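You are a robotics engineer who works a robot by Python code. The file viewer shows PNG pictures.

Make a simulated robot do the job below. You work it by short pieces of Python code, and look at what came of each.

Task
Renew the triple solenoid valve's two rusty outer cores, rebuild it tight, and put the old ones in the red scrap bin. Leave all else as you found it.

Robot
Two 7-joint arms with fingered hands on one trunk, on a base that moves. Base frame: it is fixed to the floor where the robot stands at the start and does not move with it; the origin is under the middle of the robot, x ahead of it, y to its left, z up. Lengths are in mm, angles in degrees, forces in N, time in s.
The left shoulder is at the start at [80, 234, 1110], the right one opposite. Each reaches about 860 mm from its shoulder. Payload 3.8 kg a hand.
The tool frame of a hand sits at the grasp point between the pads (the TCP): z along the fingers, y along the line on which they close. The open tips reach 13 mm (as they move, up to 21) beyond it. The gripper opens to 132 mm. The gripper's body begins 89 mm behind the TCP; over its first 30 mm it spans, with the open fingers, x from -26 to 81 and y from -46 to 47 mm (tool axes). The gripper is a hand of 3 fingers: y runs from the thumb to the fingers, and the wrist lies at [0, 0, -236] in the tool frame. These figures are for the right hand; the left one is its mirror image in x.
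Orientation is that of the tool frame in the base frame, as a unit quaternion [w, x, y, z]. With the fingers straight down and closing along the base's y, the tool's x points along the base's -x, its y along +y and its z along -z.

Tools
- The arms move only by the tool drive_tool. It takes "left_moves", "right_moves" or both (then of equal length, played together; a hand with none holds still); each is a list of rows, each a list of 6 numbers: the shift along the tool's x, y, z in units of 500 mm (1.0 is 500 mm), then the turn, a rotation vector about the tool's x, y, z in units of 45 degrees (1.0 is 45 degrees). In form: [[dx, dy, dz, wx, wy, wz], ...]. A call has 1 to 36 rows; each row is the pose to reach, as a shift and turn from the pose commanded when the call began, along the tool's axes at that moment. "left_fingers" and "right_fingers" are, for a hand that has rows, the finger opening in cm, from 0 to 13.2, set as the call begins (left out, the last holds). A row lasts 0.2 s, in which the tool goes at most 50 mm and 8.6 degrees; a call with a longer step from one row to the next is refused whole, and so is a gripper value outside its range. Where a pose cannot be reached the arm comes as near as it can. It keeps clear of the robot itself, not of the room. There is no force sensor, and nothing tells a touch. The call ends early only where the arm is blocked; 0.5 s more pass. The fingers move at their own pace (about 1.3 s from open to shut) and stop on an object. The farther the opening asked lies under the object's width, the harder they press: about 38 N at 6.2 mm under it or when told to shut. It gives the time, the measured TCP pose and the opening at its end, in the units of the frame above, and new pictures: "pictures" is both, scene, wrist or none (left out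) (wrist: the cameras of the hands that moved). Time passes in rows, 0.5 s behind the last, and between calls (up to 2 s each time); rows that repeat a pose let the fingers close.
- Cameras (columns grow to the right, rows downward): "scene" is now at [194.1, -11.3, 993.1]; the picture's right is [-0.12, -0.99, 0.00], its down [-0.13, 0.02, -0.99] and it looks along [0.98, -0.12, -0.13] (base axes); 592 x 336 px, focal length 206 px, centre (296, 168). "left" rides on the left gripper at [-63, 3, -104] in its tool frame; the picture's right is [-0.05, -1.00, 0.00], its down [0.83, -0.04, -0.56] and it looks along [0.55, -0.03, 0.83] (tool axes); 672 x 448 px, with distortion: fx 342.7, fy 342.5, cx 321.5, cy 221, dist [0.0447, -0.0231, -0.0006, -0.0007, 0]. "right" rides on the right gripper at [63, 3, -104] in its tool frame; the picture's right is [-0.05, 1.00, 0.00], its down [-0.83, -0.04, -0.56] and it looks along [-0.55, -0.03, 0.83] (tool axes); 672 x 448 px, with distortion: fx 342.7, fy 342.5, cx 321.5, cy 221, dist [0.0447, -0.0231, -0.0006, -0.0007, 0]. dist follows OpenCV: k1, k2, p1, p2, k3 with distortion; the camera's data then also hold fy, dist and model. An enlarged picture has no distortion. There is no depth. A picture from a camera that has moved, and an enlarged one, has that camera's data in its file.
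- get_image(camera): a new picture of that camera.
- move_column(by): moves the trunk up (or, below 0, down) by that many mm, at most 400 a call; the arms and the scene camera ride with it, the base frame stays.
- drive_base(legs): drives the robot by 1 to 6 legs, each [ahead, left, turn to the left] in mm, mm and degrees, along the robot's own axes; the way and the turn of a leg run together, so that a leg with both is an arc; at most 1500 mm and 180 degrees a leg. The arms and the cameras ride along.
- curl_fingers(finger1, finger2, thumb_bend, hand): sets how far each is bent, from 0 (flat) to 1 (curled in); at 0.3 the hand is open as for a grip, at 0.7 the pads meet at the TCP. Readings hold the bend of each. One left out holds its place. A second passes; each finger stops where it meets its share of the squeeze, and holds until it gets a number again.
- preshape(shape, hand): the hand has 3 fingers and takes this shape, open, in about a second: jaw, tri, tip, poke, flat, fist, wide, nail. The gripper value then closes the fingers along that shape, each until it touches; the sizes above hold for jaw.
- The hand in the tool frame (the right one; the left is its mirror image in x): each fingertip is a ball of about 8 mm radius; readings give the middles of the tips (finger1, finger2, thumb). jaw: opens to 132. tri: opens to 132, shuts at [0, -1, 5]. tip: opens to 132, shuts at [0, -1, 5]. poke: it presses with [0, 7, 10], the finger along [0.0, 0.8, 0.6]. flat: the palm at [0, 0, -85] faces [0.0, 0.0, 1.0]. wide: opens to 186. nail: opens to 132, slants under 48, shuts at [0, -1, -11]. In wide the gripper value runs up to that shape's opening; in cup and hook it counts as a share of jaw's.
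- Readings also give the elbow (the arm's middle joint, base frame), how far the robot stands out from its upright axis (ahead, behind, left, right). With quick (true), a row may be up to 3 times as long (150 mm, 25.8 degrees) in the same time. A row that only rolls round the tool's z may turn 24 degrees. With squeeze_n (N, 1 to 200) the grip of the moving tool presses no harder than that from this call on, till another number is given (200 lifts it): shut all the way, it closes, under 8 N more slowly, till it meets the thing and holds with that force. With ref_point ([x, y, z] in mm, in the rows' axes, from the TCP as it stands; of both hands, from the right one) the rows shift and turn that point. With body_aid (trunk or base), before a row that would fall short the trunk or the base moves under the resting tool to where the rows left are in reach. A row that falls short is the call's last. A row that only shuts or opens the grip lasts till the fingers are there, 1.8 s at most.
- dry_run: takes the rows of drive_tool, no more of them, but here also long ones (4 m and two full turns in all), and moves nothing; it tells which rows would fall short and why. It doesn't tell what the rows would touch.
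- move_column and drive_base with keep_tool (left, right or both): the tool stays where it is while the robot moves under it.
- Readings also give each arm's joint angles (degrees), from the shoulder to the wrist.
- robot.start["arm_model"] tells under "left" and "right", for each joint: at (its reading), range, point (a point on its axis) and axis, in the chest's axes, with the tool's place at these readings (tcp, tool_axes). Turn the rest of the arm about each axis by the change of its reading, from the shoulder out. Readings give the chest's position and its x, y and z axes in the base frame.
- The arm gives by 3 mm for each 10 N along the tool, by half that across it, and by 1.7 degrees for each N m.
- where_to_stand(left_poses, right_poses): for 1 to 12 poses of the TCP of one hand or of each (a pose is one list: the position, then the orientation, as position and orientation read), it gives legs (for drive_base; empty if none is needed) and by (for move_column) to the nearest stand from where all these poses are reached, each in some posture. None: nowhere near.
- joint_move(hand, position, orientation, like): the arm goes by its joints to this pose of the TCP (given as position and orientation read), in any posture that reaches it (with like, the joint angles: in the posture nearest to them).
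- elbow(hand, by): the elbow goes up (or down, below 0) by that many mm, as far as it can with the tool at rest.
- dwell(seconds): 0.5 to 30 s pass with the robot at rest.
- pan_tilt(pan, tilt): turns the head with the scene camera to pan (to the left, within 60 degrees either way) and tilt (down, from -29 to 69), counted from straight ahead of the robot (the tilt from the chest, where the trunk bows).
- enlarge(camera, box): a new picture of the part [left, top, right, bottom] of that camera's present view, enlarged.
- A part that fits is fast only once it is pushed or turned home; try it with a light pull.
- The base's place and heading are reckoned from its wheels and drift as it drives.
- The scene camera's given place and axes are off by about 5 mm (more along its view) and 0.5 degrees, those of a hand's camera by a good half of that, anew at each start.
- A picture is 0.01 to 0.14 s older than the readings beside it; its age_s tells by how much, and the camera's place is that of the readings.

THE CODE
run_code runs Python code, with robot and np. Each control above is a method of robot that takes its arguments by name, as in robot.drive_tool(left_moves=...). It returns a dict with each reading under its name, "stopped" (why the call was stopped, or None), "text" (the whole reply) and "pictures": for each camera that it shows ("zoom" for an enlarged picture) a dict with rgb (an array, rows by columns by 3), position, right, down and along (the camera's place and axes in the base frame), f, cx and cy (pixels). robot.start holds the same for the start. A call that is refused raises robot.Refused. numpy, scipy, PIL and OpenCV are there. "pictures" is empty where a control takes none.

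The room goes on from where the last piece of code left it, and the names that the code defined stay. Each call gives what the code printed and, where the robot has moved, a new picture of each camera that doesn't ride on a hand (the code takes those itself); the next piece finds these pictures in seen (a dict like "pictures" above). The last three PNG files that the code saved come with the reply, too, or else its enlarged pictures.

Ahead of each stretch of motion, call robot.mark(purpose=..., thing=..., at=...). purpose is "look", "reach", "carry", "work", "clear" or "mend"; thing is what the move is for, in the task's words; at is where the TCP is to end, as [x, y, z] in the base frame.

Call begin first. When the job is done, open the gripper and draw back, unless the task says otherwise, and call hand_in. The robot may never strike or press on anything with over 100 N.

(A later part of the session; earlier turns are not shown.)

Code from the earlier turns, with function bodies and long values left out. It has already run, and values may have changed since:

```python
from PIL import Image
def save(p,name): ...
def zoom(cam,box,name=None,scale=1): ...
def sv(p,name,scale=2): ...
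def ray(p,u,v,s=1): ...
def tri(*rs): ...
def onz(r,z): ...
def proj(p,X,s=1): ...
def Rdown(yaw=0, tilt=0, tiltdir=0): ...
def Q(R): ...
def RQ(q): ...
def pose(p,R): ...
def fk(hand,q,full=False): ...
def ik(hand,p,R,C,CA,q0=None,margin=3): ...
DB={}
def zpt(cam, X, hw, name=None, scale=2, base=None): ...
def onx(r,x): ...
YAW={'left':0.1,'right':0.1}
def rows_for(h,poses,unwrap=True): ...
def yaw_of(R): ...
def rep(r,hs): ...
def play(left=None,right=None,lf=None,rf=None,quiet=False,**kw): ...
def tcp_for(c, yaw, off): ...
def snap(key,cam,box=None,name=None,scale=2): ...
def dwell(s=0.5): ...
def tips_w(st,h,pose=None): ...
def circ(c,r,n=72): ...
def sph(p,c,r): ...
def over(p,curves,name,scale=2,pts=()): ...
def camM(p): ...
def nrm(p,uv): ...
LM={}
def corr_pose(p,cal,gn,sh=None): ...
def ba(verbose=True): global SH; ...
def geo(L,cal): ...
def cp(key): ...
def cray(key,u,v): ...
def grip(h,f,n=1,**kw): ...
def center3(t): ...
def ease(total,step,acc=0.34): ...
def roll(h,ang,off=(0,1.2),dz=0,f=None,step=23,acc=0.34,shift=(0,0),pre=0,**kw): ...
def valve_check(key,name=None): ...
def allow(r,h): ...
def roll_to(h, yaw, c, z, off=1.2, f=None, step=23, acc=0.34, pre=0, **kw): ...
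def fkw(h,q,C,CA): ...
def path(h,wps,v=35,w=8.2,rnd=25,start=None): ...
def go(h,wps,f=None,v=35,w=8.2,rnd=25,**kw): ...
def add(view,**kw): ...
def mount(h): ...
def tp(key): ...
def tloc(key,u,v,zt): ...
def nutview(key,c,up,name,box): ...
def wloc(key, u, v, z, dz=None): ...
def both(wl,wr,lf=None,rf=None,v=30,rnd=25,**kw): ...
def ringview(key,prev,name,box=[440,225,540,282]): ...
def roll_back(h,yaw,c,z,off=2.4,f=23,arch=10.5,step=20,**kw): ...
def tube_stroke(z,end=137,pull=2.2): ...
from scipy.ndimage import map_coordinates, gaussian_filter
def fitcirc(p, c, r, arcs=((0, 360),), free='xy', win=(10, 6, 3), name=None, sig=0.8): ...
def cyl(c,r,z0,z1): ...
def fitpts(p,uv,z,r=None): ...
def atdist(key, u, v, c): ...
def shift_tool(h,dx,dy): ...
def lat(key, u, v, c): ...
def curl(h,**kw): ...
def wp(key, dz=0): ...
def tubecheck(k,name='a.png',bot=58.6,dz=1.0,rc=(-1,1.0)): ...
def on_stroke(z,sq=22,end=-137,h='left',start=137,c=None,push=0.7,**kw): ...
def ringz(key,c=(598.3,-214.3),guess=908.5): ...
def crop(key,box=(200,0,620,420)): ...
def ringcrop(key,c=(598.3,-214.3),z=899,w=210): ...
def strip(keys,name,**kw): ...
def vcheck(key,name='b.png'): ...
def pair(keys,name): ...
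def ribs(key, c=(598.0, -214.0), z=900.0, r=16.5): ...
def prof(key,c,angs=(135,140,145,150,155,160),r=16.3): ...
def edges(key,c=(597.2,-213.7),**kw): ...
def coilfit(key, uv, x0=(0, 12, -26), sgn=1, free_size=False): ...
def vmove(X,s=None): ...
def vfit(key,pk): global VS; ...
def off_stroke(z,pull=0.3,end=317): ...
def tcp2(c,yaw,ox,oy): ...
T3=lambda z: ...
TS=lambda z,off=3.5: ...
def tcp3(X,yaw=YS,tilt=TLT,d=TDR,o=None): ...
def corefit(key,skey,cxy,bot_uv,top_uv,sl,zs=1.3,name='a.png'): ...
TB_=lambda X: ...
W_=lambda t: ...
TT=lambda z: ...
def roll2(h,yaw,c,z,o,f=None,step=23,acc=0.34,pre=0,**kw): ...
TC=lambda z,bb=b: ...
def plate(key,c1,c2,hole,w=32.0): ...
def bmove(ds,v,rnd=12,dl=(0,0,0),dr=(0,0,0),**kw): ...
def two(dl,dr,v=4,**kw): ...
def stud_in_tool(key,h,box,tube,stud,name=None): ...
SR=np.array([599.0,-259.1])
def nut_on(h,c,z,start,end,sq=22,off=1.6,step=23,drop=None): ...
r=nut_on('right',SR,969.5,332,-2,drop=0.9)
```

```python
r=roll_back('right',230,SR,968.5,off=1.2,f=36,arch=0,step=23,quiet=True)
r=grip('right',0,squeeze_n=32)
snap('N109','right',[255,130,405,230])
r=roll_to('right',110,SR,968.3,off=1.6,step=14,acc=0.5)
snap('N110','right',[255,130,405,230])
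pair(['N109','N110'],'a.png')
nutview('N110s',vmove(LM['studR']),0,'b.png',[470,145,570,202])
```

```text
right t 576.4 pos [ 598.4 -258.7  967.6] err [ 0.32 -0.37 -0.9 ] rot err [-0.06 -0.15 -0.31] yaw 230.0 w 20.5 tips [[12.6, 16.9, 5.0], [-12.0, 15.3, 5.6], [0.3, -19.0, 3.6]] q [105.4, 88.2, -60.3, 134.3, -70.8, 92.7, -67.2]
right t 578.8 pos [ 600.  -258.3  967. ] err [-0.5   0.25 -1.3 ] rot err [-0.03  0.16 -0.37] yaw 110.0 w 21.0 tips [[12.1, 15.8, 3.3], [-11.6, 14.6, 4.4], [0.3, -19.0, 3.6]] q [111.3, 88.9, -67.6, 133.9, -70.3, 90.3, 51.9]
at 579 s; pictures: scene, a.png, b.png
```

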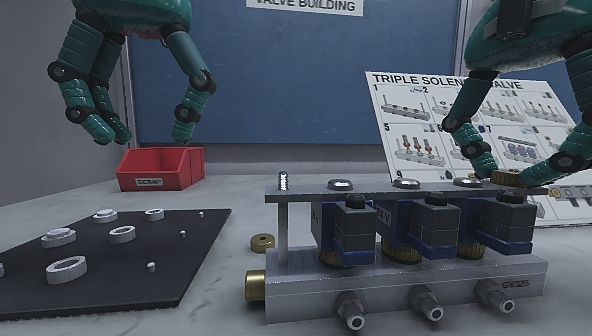

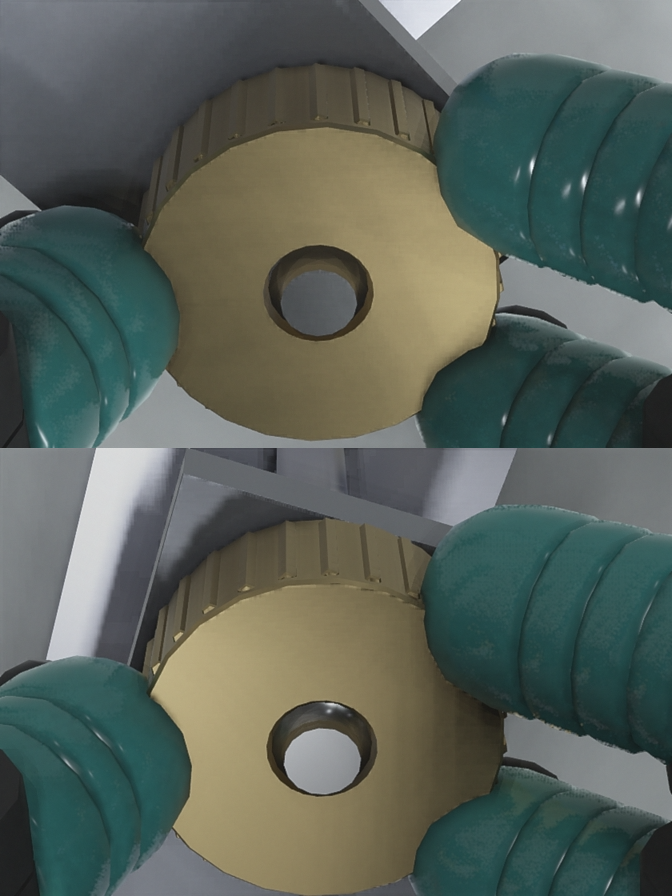

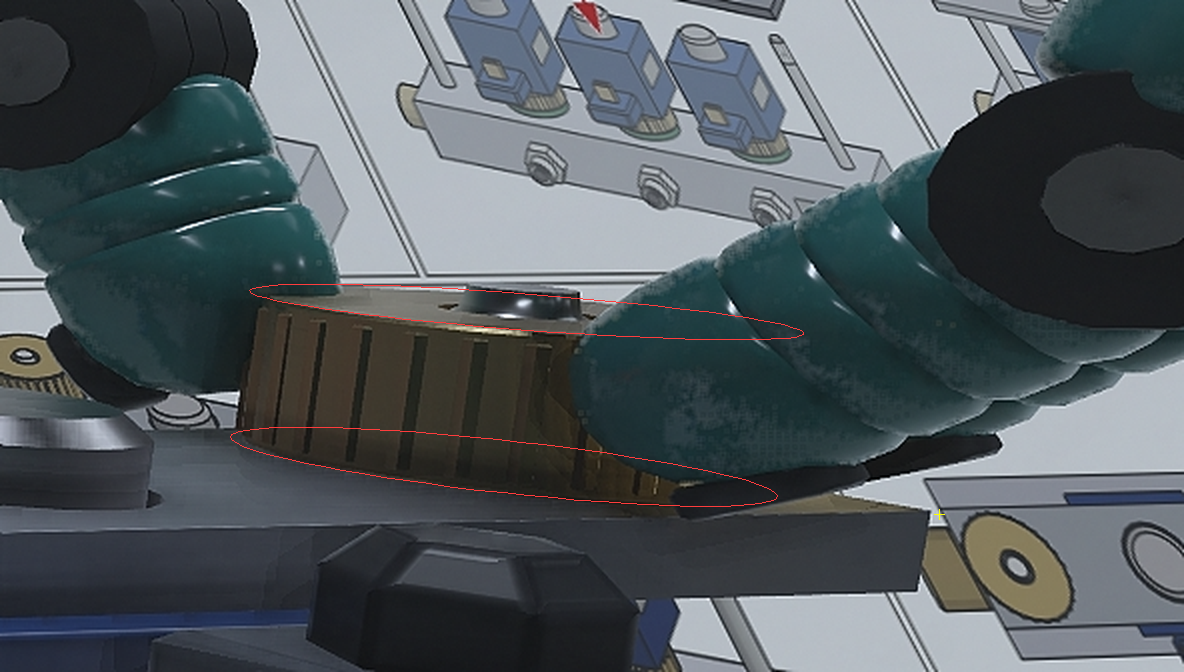

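```python
snap('N110t','scene',[490,160,550,194])
r=roll_to('right',110-37.5,SR,968.3,off=1.6,step=8,acc=0.5)
snap('N111','right',[255,130,405,230]); snap('N111t','scene',[490,160,550,194])
pair(['N110','N111'],'a.png'); pair(['N110t','N111t'],'b.png')
```

```text
right t 580.6 pos [ 600.8 -259.1  967.6] err [ 0.27  0.48 -0.7 ] rot err [ 0.18  0.14 -0.48] yaw 72.5 w 21.0 tips [[11.7, 17.3, 3.8], [-11.6, 14.6, 4.4], [0.3, -19.0, 3.6]] q [112.7, 89.2, -69.9, 133.9, -70.5, 89.2, 88.8]
at 581 s; pictures: scene, a.png, b.png
```

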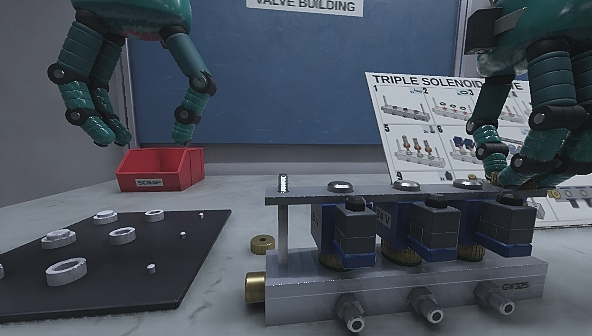

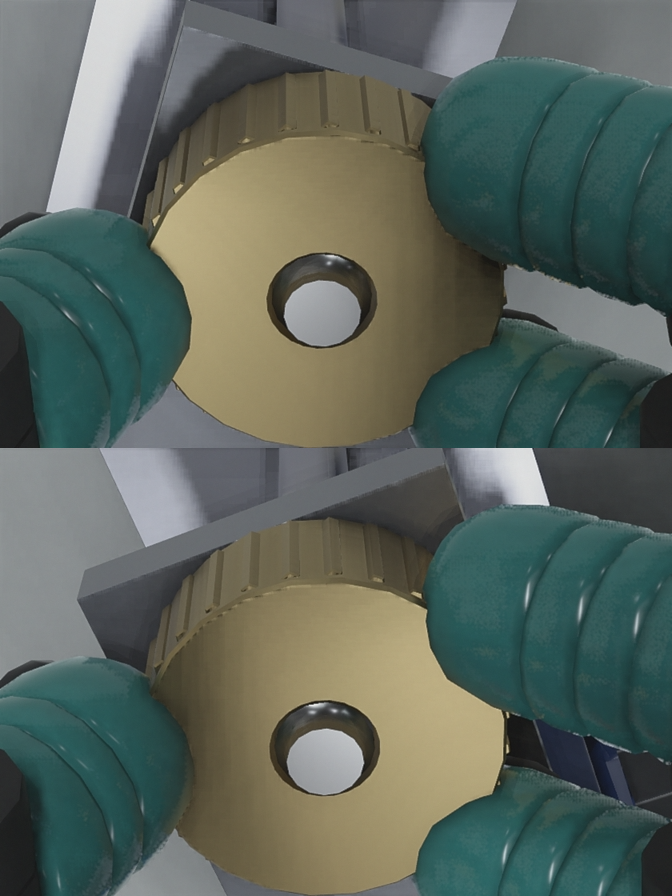

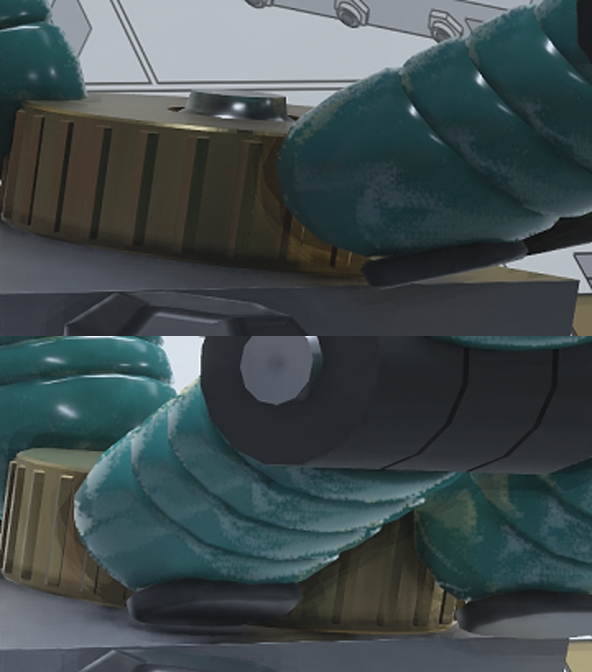

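```python
def knurl(key,guess=(0,1.6,2.5),arc=(-50,15),sgn=1):
    P=tp(key); x,_=fitcirc(P,guess,4.3,free='xy',win=(14,7,3))
    A=np.radians(np.arange(arc[0],arc[1],0.1)); I=DB[key]['rgb'].astype(float).mean(2); out=0
    for dz in np.arange(3,10,0.5):
        U=np.array([proj(P,[x[0]+sgn*14.7*np.cos(a),x[1]+14.7*np.sin(a),x[2]+dz]) for a in A]); out=out+map_coordinates(I,[U[:,1]-.5,U[:,0]-.5],order=1)
    from scipy.ndimage import gaussian_filter1d as g1
    s=np.abs(np.gradient(g1(out,3))); s=s-s.mean(); w=np.hanning(len(s))**.5
    N=np.arange(16,44,0.25); F=np.array([(s*w*np.exp(-1j*n*A)).sum() for n in N]); k=np.abs(F).argmax()
    return x[:2].round(2),N[k],{n:round(float(np.degrees(-np.angle((s*w*np.exp(-1j*n*A)).sum()))/n),2) for n in (24,26,28,30)}
for k in ['N101','N102','N104','N105','N107','N108','N109','N110','N111']: print(k,knurl(k))
```

```text
N101 (array([0.52, 0.85]), np.float64(28.75), {24: -6.28, 26: -6.64, 28: 5.78, 30: 4.54})
N102 (array([0.38, 2.46]), np.float64(28.25), {24: -2.55, 26: -4.02, 28: -5.13, 30: 5.98})
N104 (array([0.23, 2.48]), np.float64(28.25), {24: -2.83, 26: -3.58, 28: -4.34, 30: -5.02})
N105 (array([-0.11,  2.22]), np.float64(29.0), {24: -5.7, 26: -5.22, 28: -5.55, 30: -5.94})
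N107 (array([-0.18,  1.34]), np.float64(31.5), {24: -1.14, 26: -0.76, 28: -0.14, 30: -0.36})
N108 (array([-0.39,  1.77]), np.float64(29.5), {24: 6.31, 26: 3.79, 28: 1.96, 30: 0.51})
N109 (array([0.55, 1.53]), np.float64(29.75), {24: -6.88, 26: -1.67, 28: -2.33, 30: -2.96})
N110 (array([0.39, 0.54]), np.float64(30.5), {24: 3.69, 26: 6.69, 28: 5.42, 30: 3.95})
N111 (array([0.4 , 0.76]), np.float64(29.5), {24: -2.62, 26: -4.51, 28: -5.96, 30: 4.9})
at 581 s; pictures: none, as the robot has not moved
```

```python
r=roll_to('right',72.5-32.1,SR,968.2,off=1.4,step=8,acc=0.5,f=0,squeeze_n=38,pre=1)
snap('N112','right',[255,130,405,230])
pair(['N111','N112'],'a.png'); print(knurl('N112'))
```

```text
right t 582.4 pos [ 601.2 -259.7  967.7] err [ 1.29  0.47 -0.5 ] rot err [ 0.18  0.19 -0.52] yaw 40.4 w 21.1 tips [[12.3, 16.1, 4.5], [-11.6, 14.6, 4.4], [0.4, -18.4, 2.7]] q [113.0, 89.5, -70.4, 133.9, -70.4, 89.1, 120.8]
(array([0.08, 0.89]), np.float64(29.5), {24: -2.08, 26: -4.1, 28: -5.72, 30: 4.95})
at 582 s; pictures: scene, a.png
```

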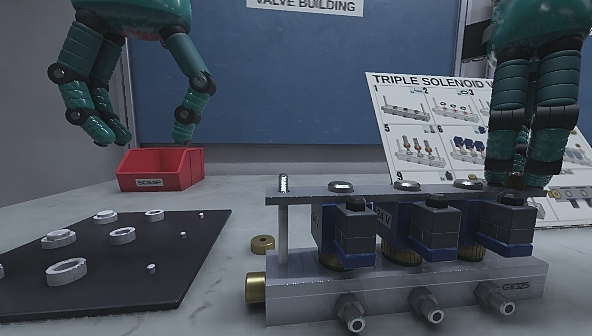

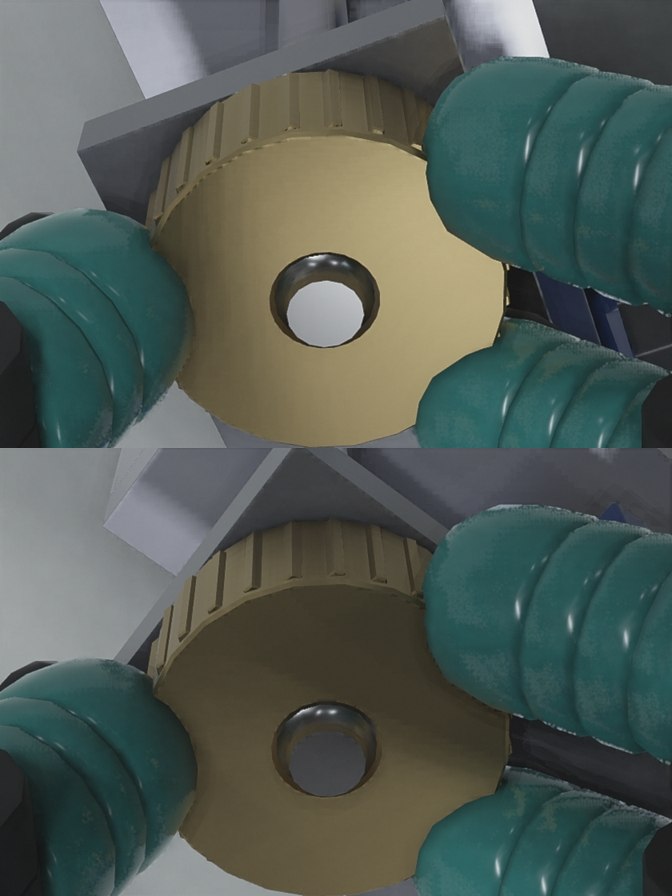

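```python
r=roll_to('right',YAW['right']-45,SR,968.2,off=1.4,step=10,acc=0.5)
snap('N113','right',[255,130,405,230])
pair(['N112','N113'],'a.png'); print(knurl('N113'))
vcheck('V113','b.png')
```

```text
right t 583.9 pos [ 600.3 -260.9  966.5] err [ 1.41 -0.4  -1.7 ] rot err [ 0.11 -0.   -0.44] yaw -4.6 w 21.1 tips [[12.3, 16.1, 4.5], [-11.6, 14.6, 4.4], [0.4, -18.4, 2.7]] q [117.3, 90.3, -74.6, 134.4, -69.9, 87.8, 165.4]
(array([0.34, 0.98]), np.float64(30.5), {24: 6.92, 26: 6.56, 28: 5.18, 30: 3.72})
at 584 s; pictures: scene, a.png, b.png
```

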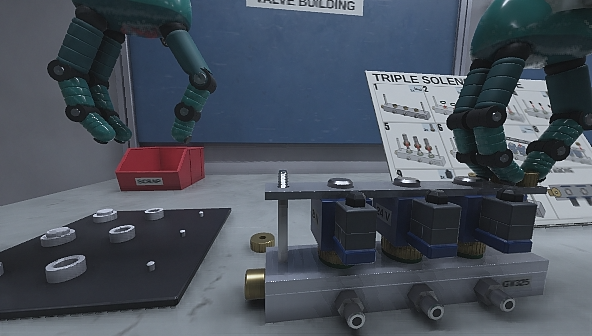

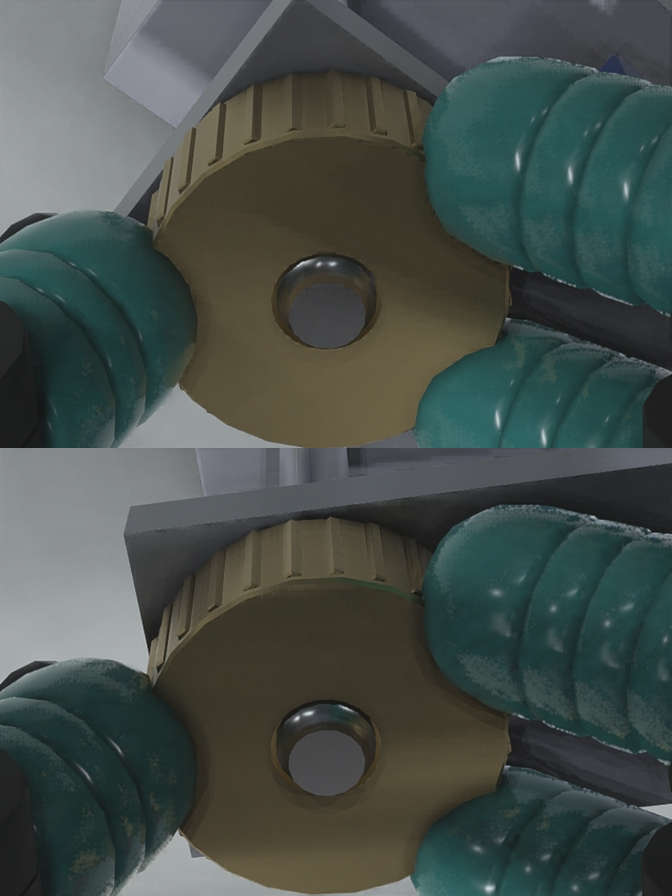

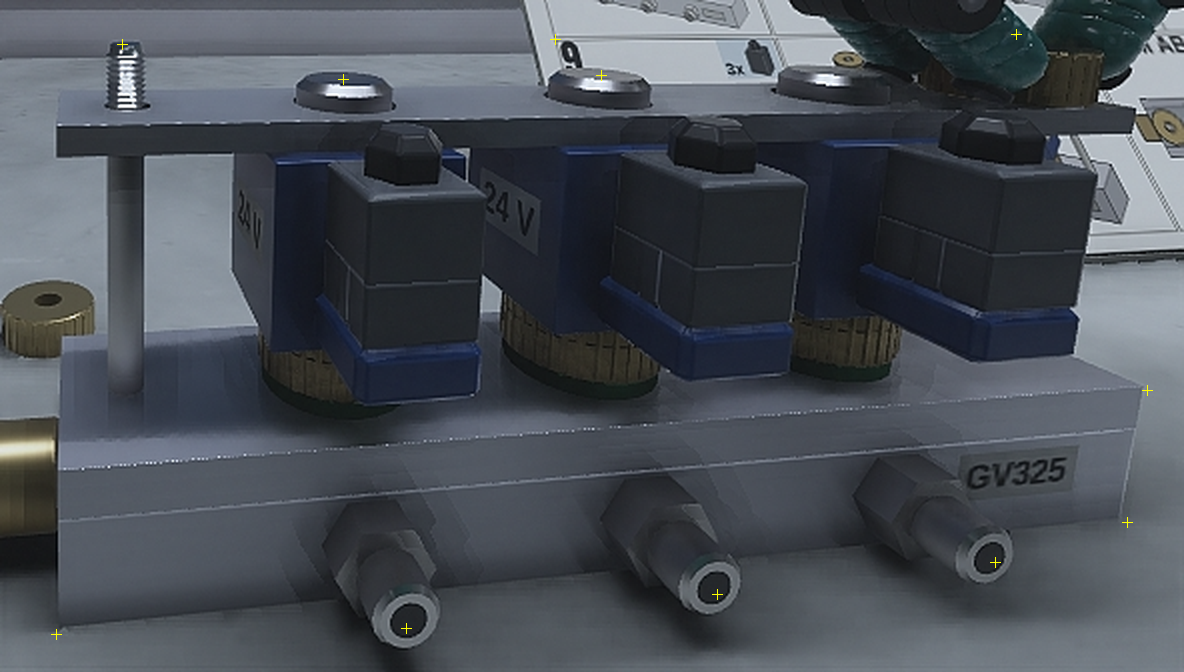

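```python
def protr(key,guess=(0,1.2,2.0),sgn=1,name=None,d0=1.5):
    P=tp(key); x,_=fitcirc(P,guess,4.3,free='xy',win=(14,7,3))
    a0=0 if sgn==1 else 180
    x,r1=fitcirc(P,x[:3],4.3,arcs=((a0-110,a0+110),),free='xy',win=(3,2))
    s,r2=fitcirc(P,[x[0]-sgn*d0*0.6,x[1],x[2]],3.05,arcs=((a0-120,a0+120),),free='xy',win=(5,3,2))
    o=P['position']; k=abs(o[0]-x[0])/(x[2]-o[2])
    if name: over(P,[circ(x[:3],x[3]),circ(s[:3],s[3])],name)
    return round(sgn*(x[0]-s[0])/k,2),round(s[1]-x[1],2),r1,r2
for k,d in [('N107',.4),('N108',1.4),('N109',1.4),('N110',1.7),('N111',1.7),('N112',1.9),('N113',1.9)]: print(k,protr(k,d0=d,name='a.png' if k=='N113' else None))
print([(k,v.get('cam'),v['state']['clock'] if 'state' in v else None) for k,v in list(DB.items())[:70]])
```

```text
N107 (np.float64(1.8), np.float64(-0.52), 0.58, 0.14)
N108 (np.float64(1.49), np.float64(-0.06), 0.69, 0.01)
N109 (np.float64(0.66), np.float64(-0.2), 0.63, 0.72)
N110 (np.float64(2.09), np.float64(-0.01), 0.25, 0.03)
N111 (np.float64(2.23), np.float64(-0.01), 0.22, 0.12)
N112 (np.float64(2.35), np.float64(0.02), 0.3, 0.18)
N113 (np.float64(1.8), np.float64(0.08), 0.54, 0.03)
[('R1a', 'right', 2.3), ('S1a', 'scene', 2.3), ('S1b', 'scene', 2.3), ('L1a', 'left', 2.3), ('L1b', 'left', 2.3), ('S1c', 'scene', 2.3), ('R2', 'right', 4.0), ('S2a', 'scene', 4.0), ('R2z', 'right', 4.5), ('S2z', 'scene', 4.5), ('R2y', 'right', 4.5), ('S2y', 'scene', 4.5), ('S2x', 'scene', 4.5), ('RZ1', None, None), ('RZ2', None, None), ('SZ1', None, None), ('SZ2', None, None), ('SZ3', None, None), ('R1', None, None), ('S1', None, None), ('L1', None, None), ('L0', 'scene', 336.7), ('S0', None, None), ('LZ1', None, None), ('R3', 'right', 6.9), ('S3', 'scene', 6.9), ('S3b', 'scene', 6.9), ('R4', 'right', 8.5), ('S4b', 'scene', 8.5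), ('S4', 'scene', 8.5), ('R5', 'right', 12.7), ('S5', 'scene', 12.7), ('R6', 'right', 17.4), ('R7', 'right', 22.3), ('S7', 'scene', 22.3), ('S8', 'scene', 31.7), ('S8b', 'scene', 31.7), ('S8c', 'scene', 31.7), ('S9', 'scene', 41.2), ('S10', 'scene', 50.7), ('R11', 'right', 55.9), ('R11f', 'right', 55.9), ('R12', 'right', 57.5), ('R12f', 'right', 57.5), ('L12', 'left', 62.5), ('S12', 'scene', 62.5), ('R13', 'right', 62.5), ('S13', 'scene', 62.5), ('L14', 'left', 65.5), ('S14', 'scene', 65.5), ('S15', 'scene', 79.9), ('S16', 'scene', 108.1), ('L17', 'left', 110.7), ('L18', 'left', 111.9), ('L19', 'left', 115.2), ('R19', 'right', 115.2), ('L20', 'left', 117.9), ('R20', 'right', 117.9), ('S20', 'scene', 117.9), ('L21', 'left', 119.3), ('R21', 'right', 119.3), ('S21', 'scene', 119.3), ('L22', 'left', 122.0), ('R22', 'right', 122.0), ('S22', 'scene', 122.0), ('S23', 'scene', 122.0), ('S24', 'scene', 122.0), ('L25', 'left', 123.6), ('R25', 'right', 123.6), ('R26', 'right', 129.7)]
at 584 s; pictures: a.png
```

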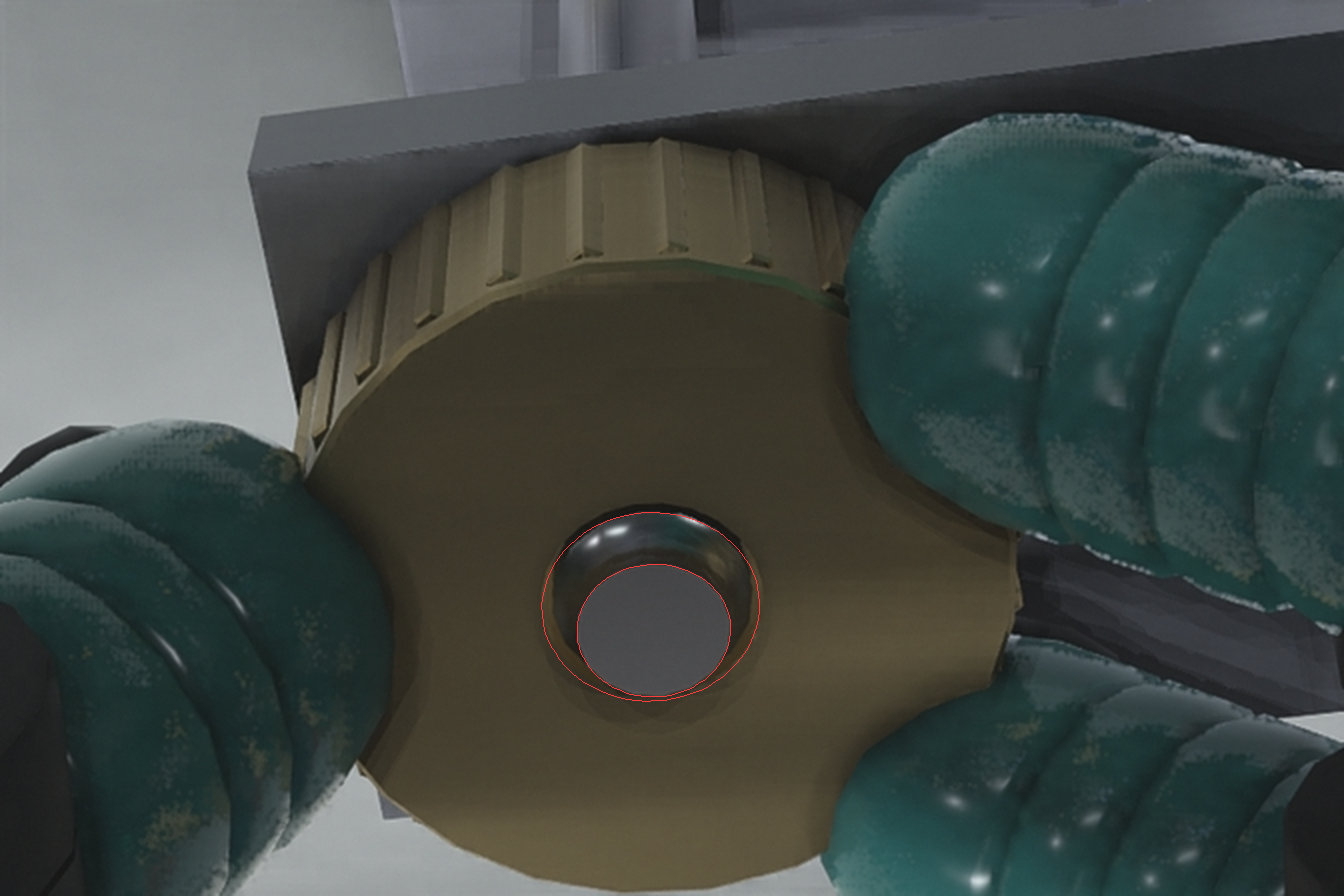

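```python
sv(DB['R4'],'a.png',2); sv(DB['S3'],'b.png',2); sv(DB['R3'],'c.png',2)
```

```text
at 584 s; pictures: a.png, b.png, c.png
```

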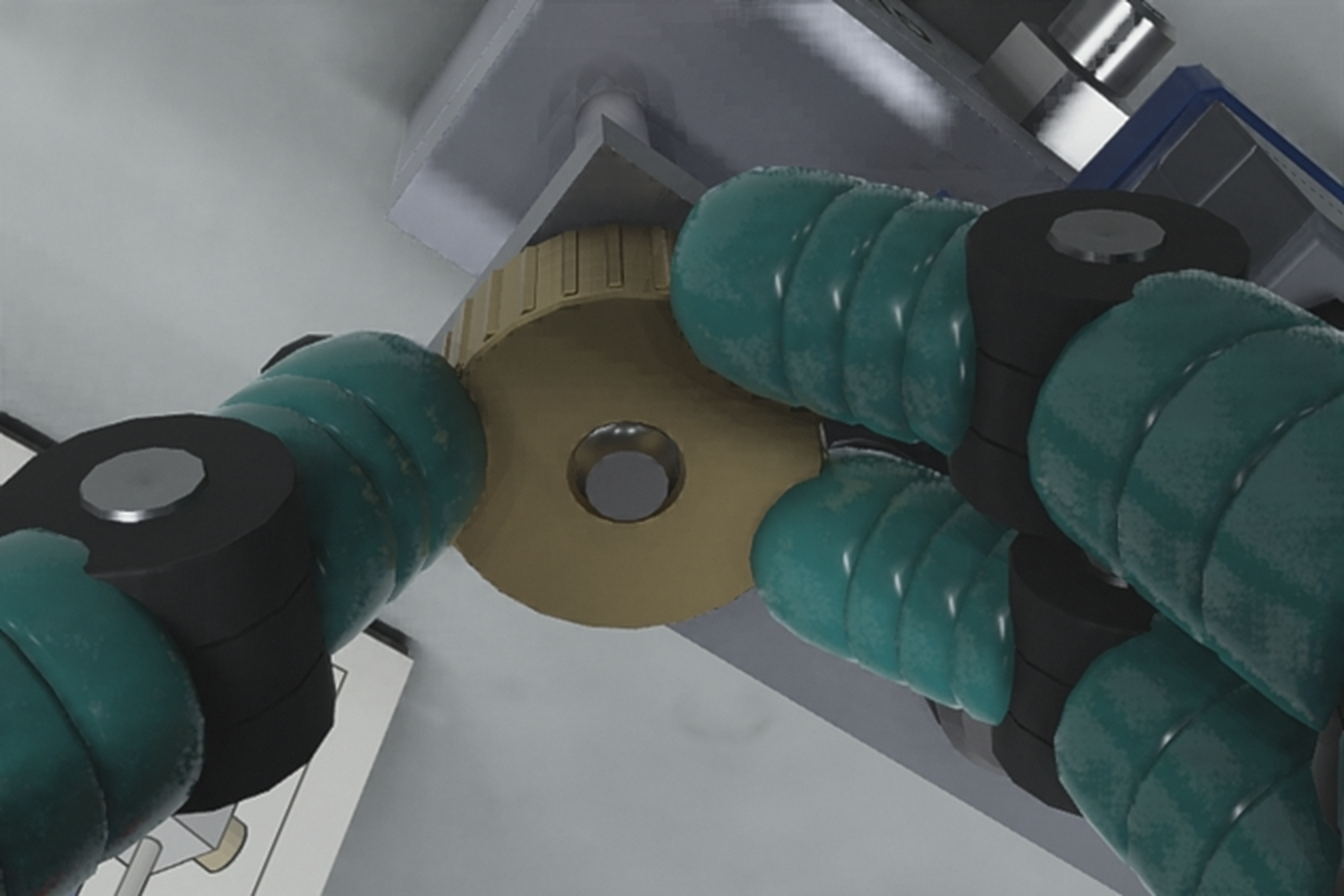

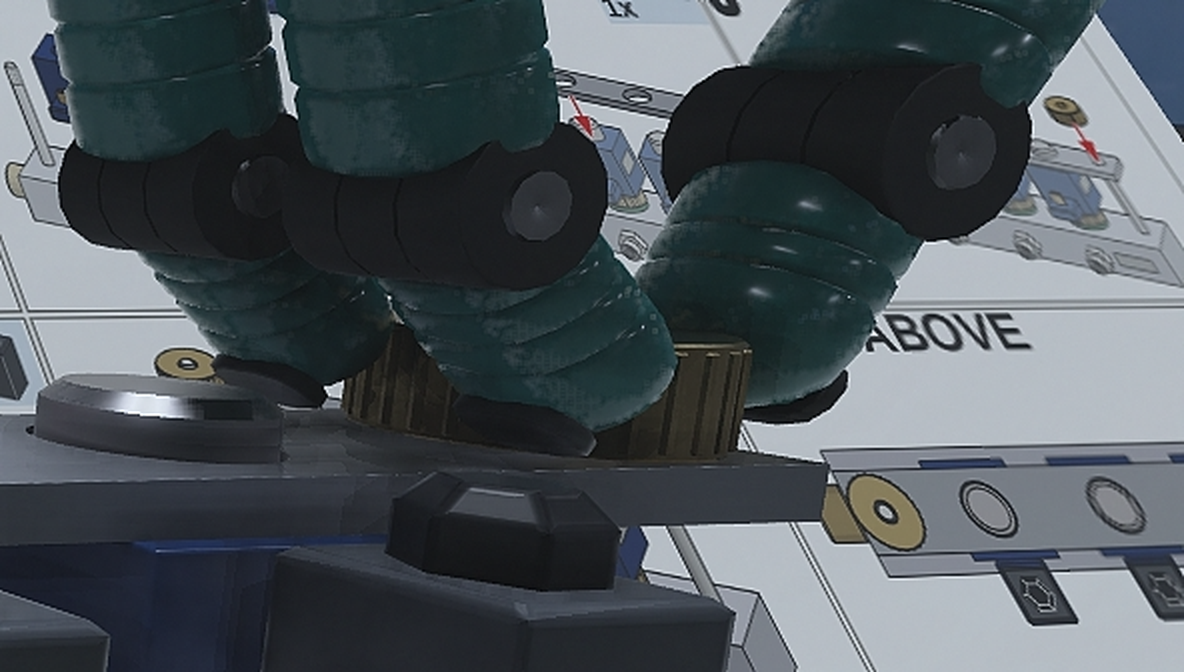

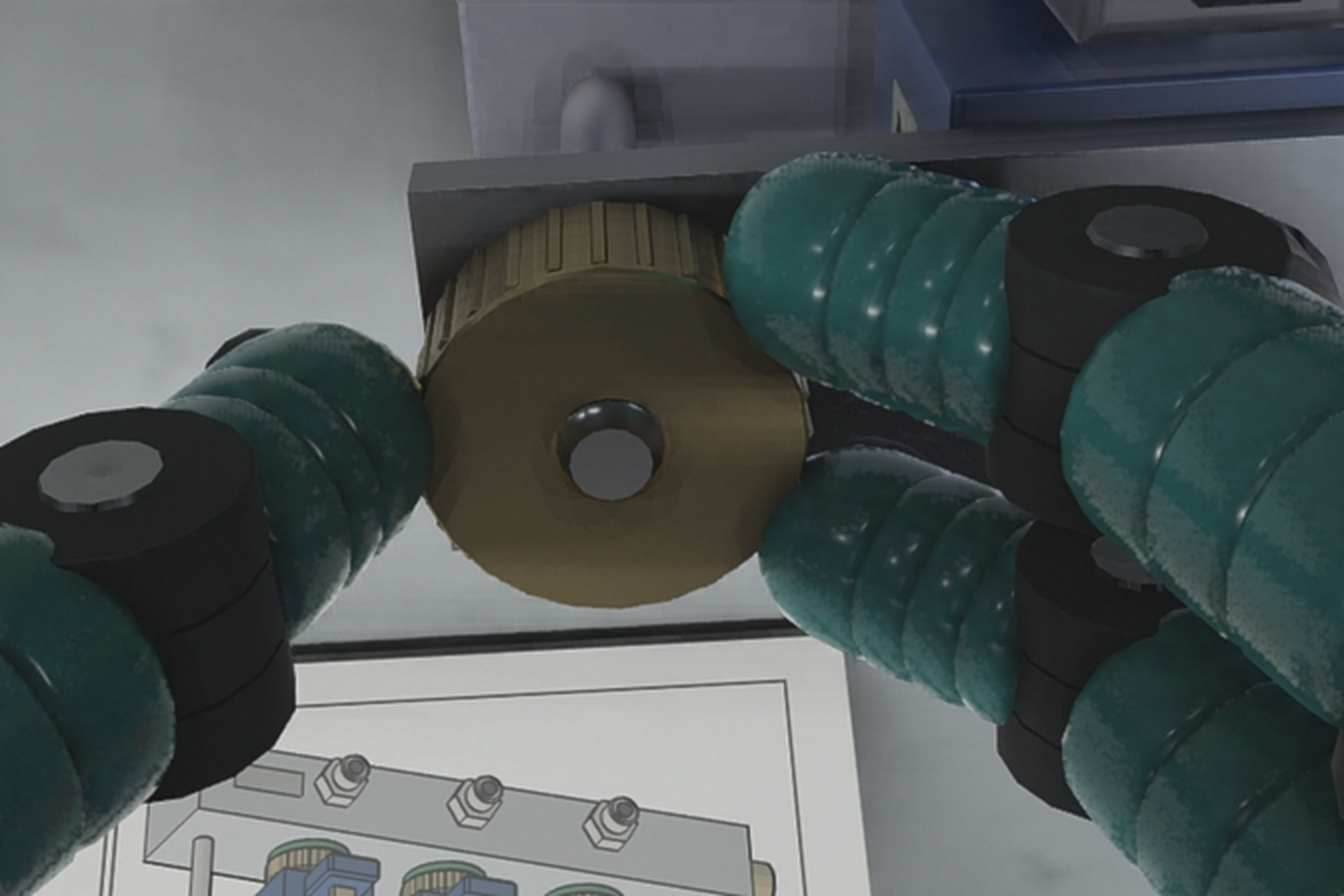

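```python
snap('N113b','right',[205,110,475,290])
def protr2(key,guess=(0,1.2,2.0),sgn=1,d0=2.2):
    P=tp(key); x,_=fitcirc(P,guess,4.3,free='xy',win=(14,7,3))
    s,r2=fitcirc(P,[x[0]-sgn*d0*0.6,x[1],x[2]],3.05,free='xyr',win=(5,3,2))
    a0=0 if sgn==1 else 180
    n,r1=fitcirc(P,x[:3],14.4,arcs=((a0-40,a0+10),(a0+150,a0+215)),free='xyr',win=(6,4,2))
    return s.round(2),n.round(2),r1,r2
def crop(key,c,w=4.0):
    P=tp(key); u,v=proj(P,c); k=np.linalg.norm(proj(P,np.array(c)+[0,1,0])-[u,v])
    im=Image.fromarray(DB[key]['rgb']).transform((600,600),Image.EXTENT,(u-7*k,v-7*k,u+7*k,v+7*k),Image.BICUBIC); a=np.asarray(im).astype(float); return np.clip(a*110/a.mean(),0,255).astype(np.uint8)
out=[]
for k,g in (('R3',(-1,0.7,2)),('N113b',(0,1,2))):
    s,n,r1,r2=protr2(k,g); print(k,s,n,r1,r2,knurl(k,g),yaw_of(DB[k]['cmd']['right'][1])); out.append(crop(k,s[:3]))
Image.fromarray(np.hstack(out)).save('a.png')
```

```text
R3 [-1.99  0.72  2.    2.95] [-0.69  0.84  2.   14.03] 0.24 0.03 (array([-0.68,  0.42]), np.float64(30.5), {24: 3.33, 26: 2.69, 28: 2.11, 30: 1.43}) -0.0
N113b [-0.7   0.88  2.    3.03] [ 0.73  1.15  2.   14.22] 0.44 0.03 (array([0.44, 0.74]), np.float64(30.75), {24: -5.01, 26: -3.87, 28: -5.06, 30: 5.9}) -4.600000000000005
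at 584 s; pictures: a.png
```

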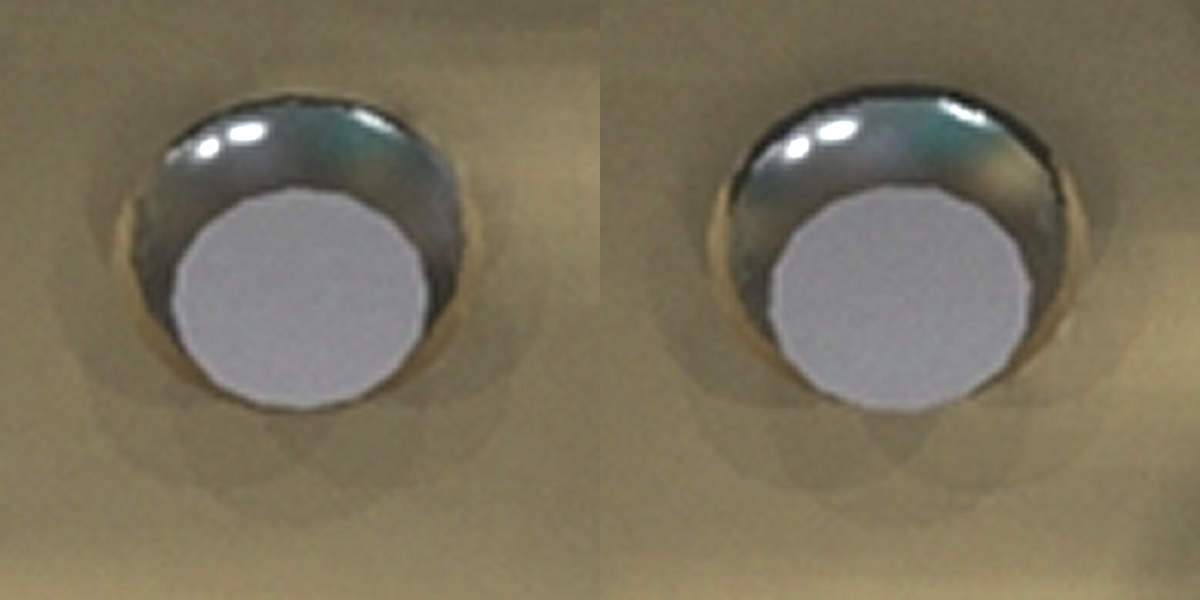

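```python
r=roll_back('right',130,SR+[-0.3,0],968.4,off=1.2,f=36,arch=0,step=23,quiet=True)
r=grip('right',0,squeeze_n=34)
snap('N114','right',[255,130,405,230])
r=roll_to('right',130-43,SR+[-0.3,0],968.3,off=1.4,step=10,acc=0.5)
snap('N115','right',[255,130,405,230])
pair(['N114','N115'],'a.png')
for k in ('N114','N115'): print(knurl(k),protr(k,d0=2.3))
```

```text
right t 588.1 pos [ 600.5 -259.9  966.6] err [ 0.88 -1.57 -1.8 ] rot err [ 0.05  0.1  -0.41] yaw 130.0 w 21.3 tips [[10.9, 16.9, 3.5], [-11.7, 17.0, 5.0], [-0.2, -18.9, 4.0]] q [112.5, 89.2, -68.3, 133.9, -69.9, 90.2, 31.8]
right t 590.2 pos [ 600.5 -259.8  966.6] err [ 0.4  -0.63 -1.7 ] rot err [-0.16  0.17 -0.08] yaw 87.0 w 21.8 tips [[11.5, 15.9, 3.8], [-11.7, 17.0, 5.0], [0.3, -17.3, 2.6]] q [113.0, 89.4, -69.0, 133.9, -69.9, 90.1, 74.1]
(array([-0.84,  0.97]), np.float64(29.5), {24: 6.06, 26: 3.22, 28: 1.11, 30: -0.54}) (np.float64(2.53), np.float64(-0.0), 0.19, 0.02)
(array([-1.46,  1.27]), np.float64(29.25), {24: 6.2, 26: 3.9, 28: 1.96, 30: 0.37}) (np.float64(2.64), np.float64(0.01), 0.22, 0.03)
at 590 s; pictures: scene, a.png
```

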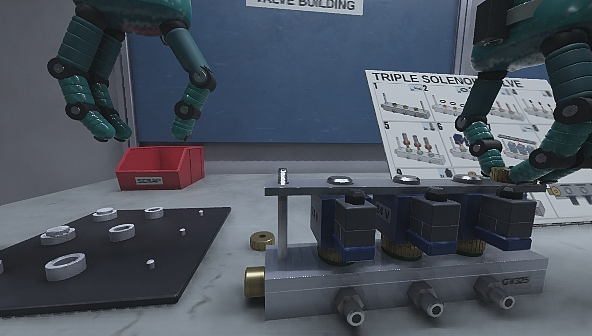

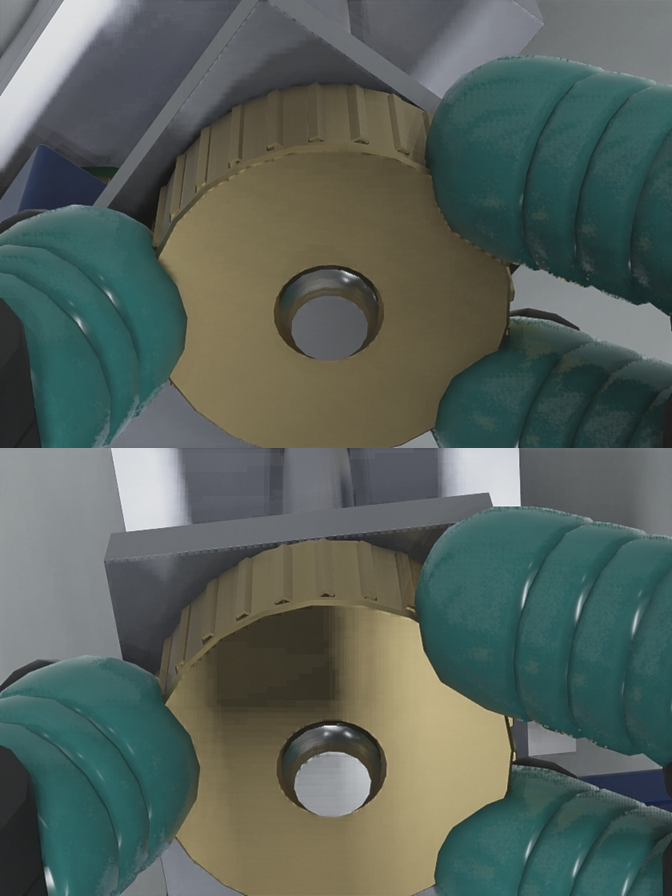

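```python
r=roll_to('right',87-31,SR+[-0.3,0],968.4,off=1.4,step=8,acc=0.5)
snap('N116','right',[255,130,405,230])
pair(['N115','N116'],'a.png')
for k in ('N116',): print(knurl(k),protr(k,d0=2.5))
vcheck('V116','b.png')
```

```text
right t 591.5 pos [ 600.9 -261.   967. ] err [ 1.04 -1.12 -1.4 ] rot err [ 0.05  0.16 -0.05] yaw 56.0 w 21.2 tips [[11.5, 15.9, 3.8], [-11.7, 17.0, 5.0], [0.3, -17.3, 2.6]] q [113.8, 89.7, -71.1, 134.0, -70.3, 89.0, 104.7]
(array([-1.4 ,  1.36]), np.float64(29.25), {24: 4.96, 26: 2.75, 28: 0.96, 30: -0.57}) (np.float64(2.73), np.float64(0.01), 0.22, 0.02)
at 592 s; pictures: scene, a.png, b.png
```

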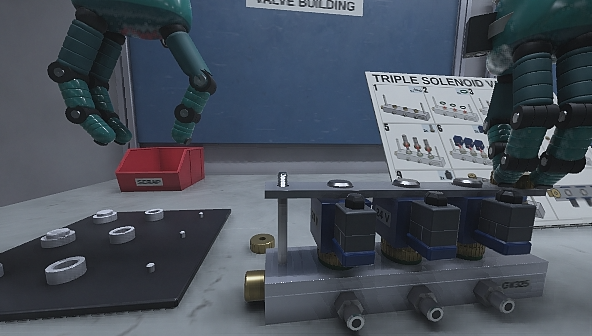

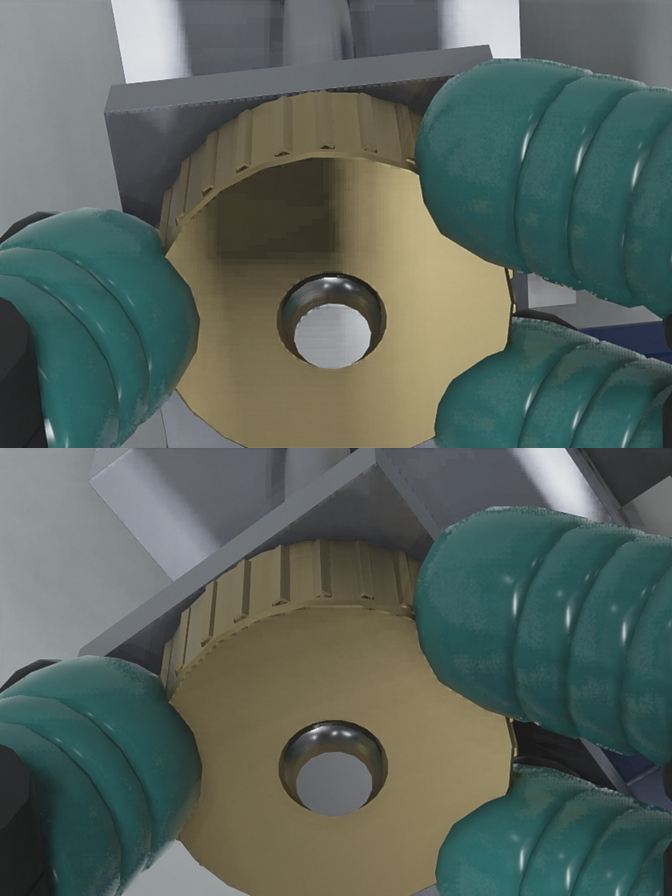

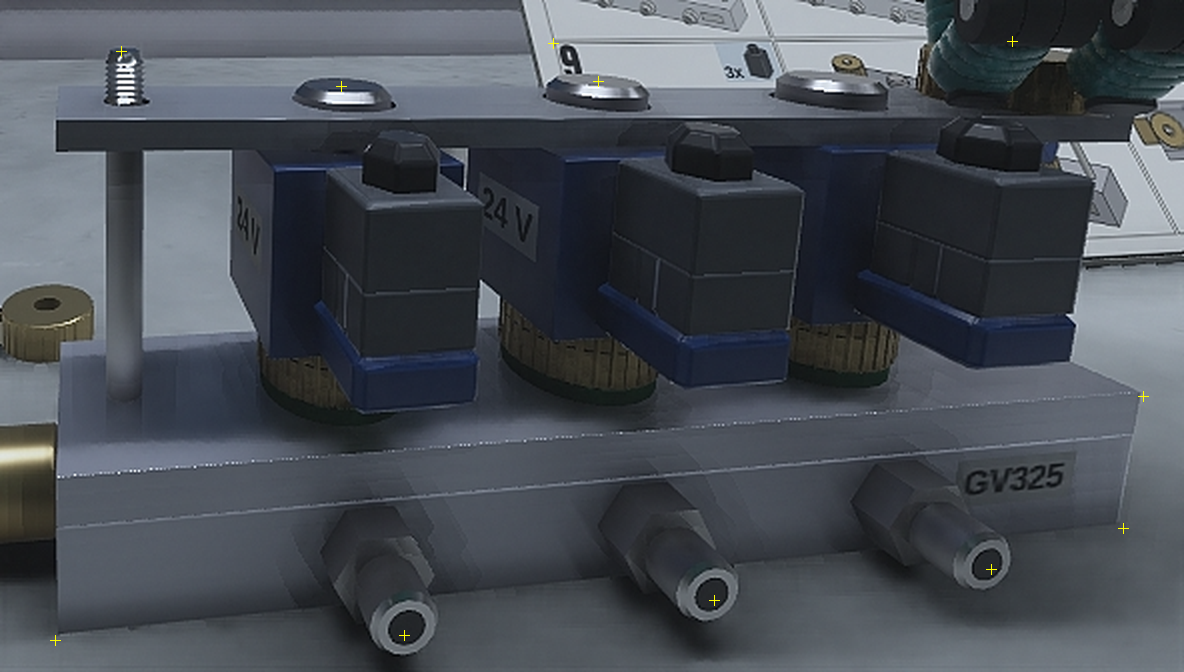

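```python
print([(k,v.get('cam'),v['state']['clock'] if 'state' in v else None) for k,v in list(DB.items())[-60:]])
snap('B116','scene',[255,165,365,227],'a.png')
sv(DB['S12'],'b.png',2)
sv(DB['L12'],'c.png',2)
```

```text
[('n130', 'left', 507.4), ('n131', 'scene', 507.4), ('k1', 'right', 507.4), ('k2', 'scene', 507.4), ('n132', 'left', 513.4), ('n133', 'right', 513.4), ('n134', 'scene', 513.4), ('n135', 'left', 514.6), ('n136', 'right', 514.6), ('n137', 'left', 515.9), ('n138', 'right', 515.9), ('n139', 'left', 519.1), ('n140', 'right', 519.1), ('n141', 'scene', 519.1), ('n142', 'left', 519.1), ('n143', 'right', 519.1), ('n144', 'scene', 519.1), ('n145', 'left', 519.7), ('n146', 'right', 519.7), ('n147', 'scene', 519.7), ('n148', 'scene', 519.7), ('n149', 'left', 521.3), ('n150', 'right', 521.3), ('n151', 'scene', 521.3), ('n152', 'right', 528.3), ('n153', 'scene', 528.3), ('n154', 'right', 529.7), ('N100', 'right', 529.7), ('N101', 'right', 530.6), ('N102', 'right', 535.3), ('N102w', 'right', 535.3), ('N102s', 'scene', 535.3), ('N102b', 'right', 535.3), ('N103b', 'right', 536.2), ('N103', 'right', 536.2), ('N103s', 'scene', 536.2), ('N104b', 'right', 537.7), ('N104', 'right', 537.7), ('N104s', 'scene', 537.7), ('N105', 'right', 542.0), ('N105s', 'scene', 542.0), ('N106s', 'scene', 551.7), ('N107s', 'scene', 561.4), ('N107', 'right', 561.4), ('N108s', 'scene', 571.1), ('N108', 'right', 571.1), ('N109', 'right', 576.4), ('N110', 'right', 578.8), ('N110s', 'scene', 578.8), ('N110t', 'scene', 578.8), ('N111', 'right', 580.6), ('N111t', 'scene', 580.6), ('N112', 'right', 582.4), ('N113', 'right', 583.9), ('V113', 'scene', 583.9), ('N113b', 'right', 583.9), ('N114', 'right', 588.1), ('N115', 'right', 590.2), ('N116', 'right', 591.5), ('V116', 'scene', 591.5)]
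at 592 s; pictures: a.png, b.png, c.png
```

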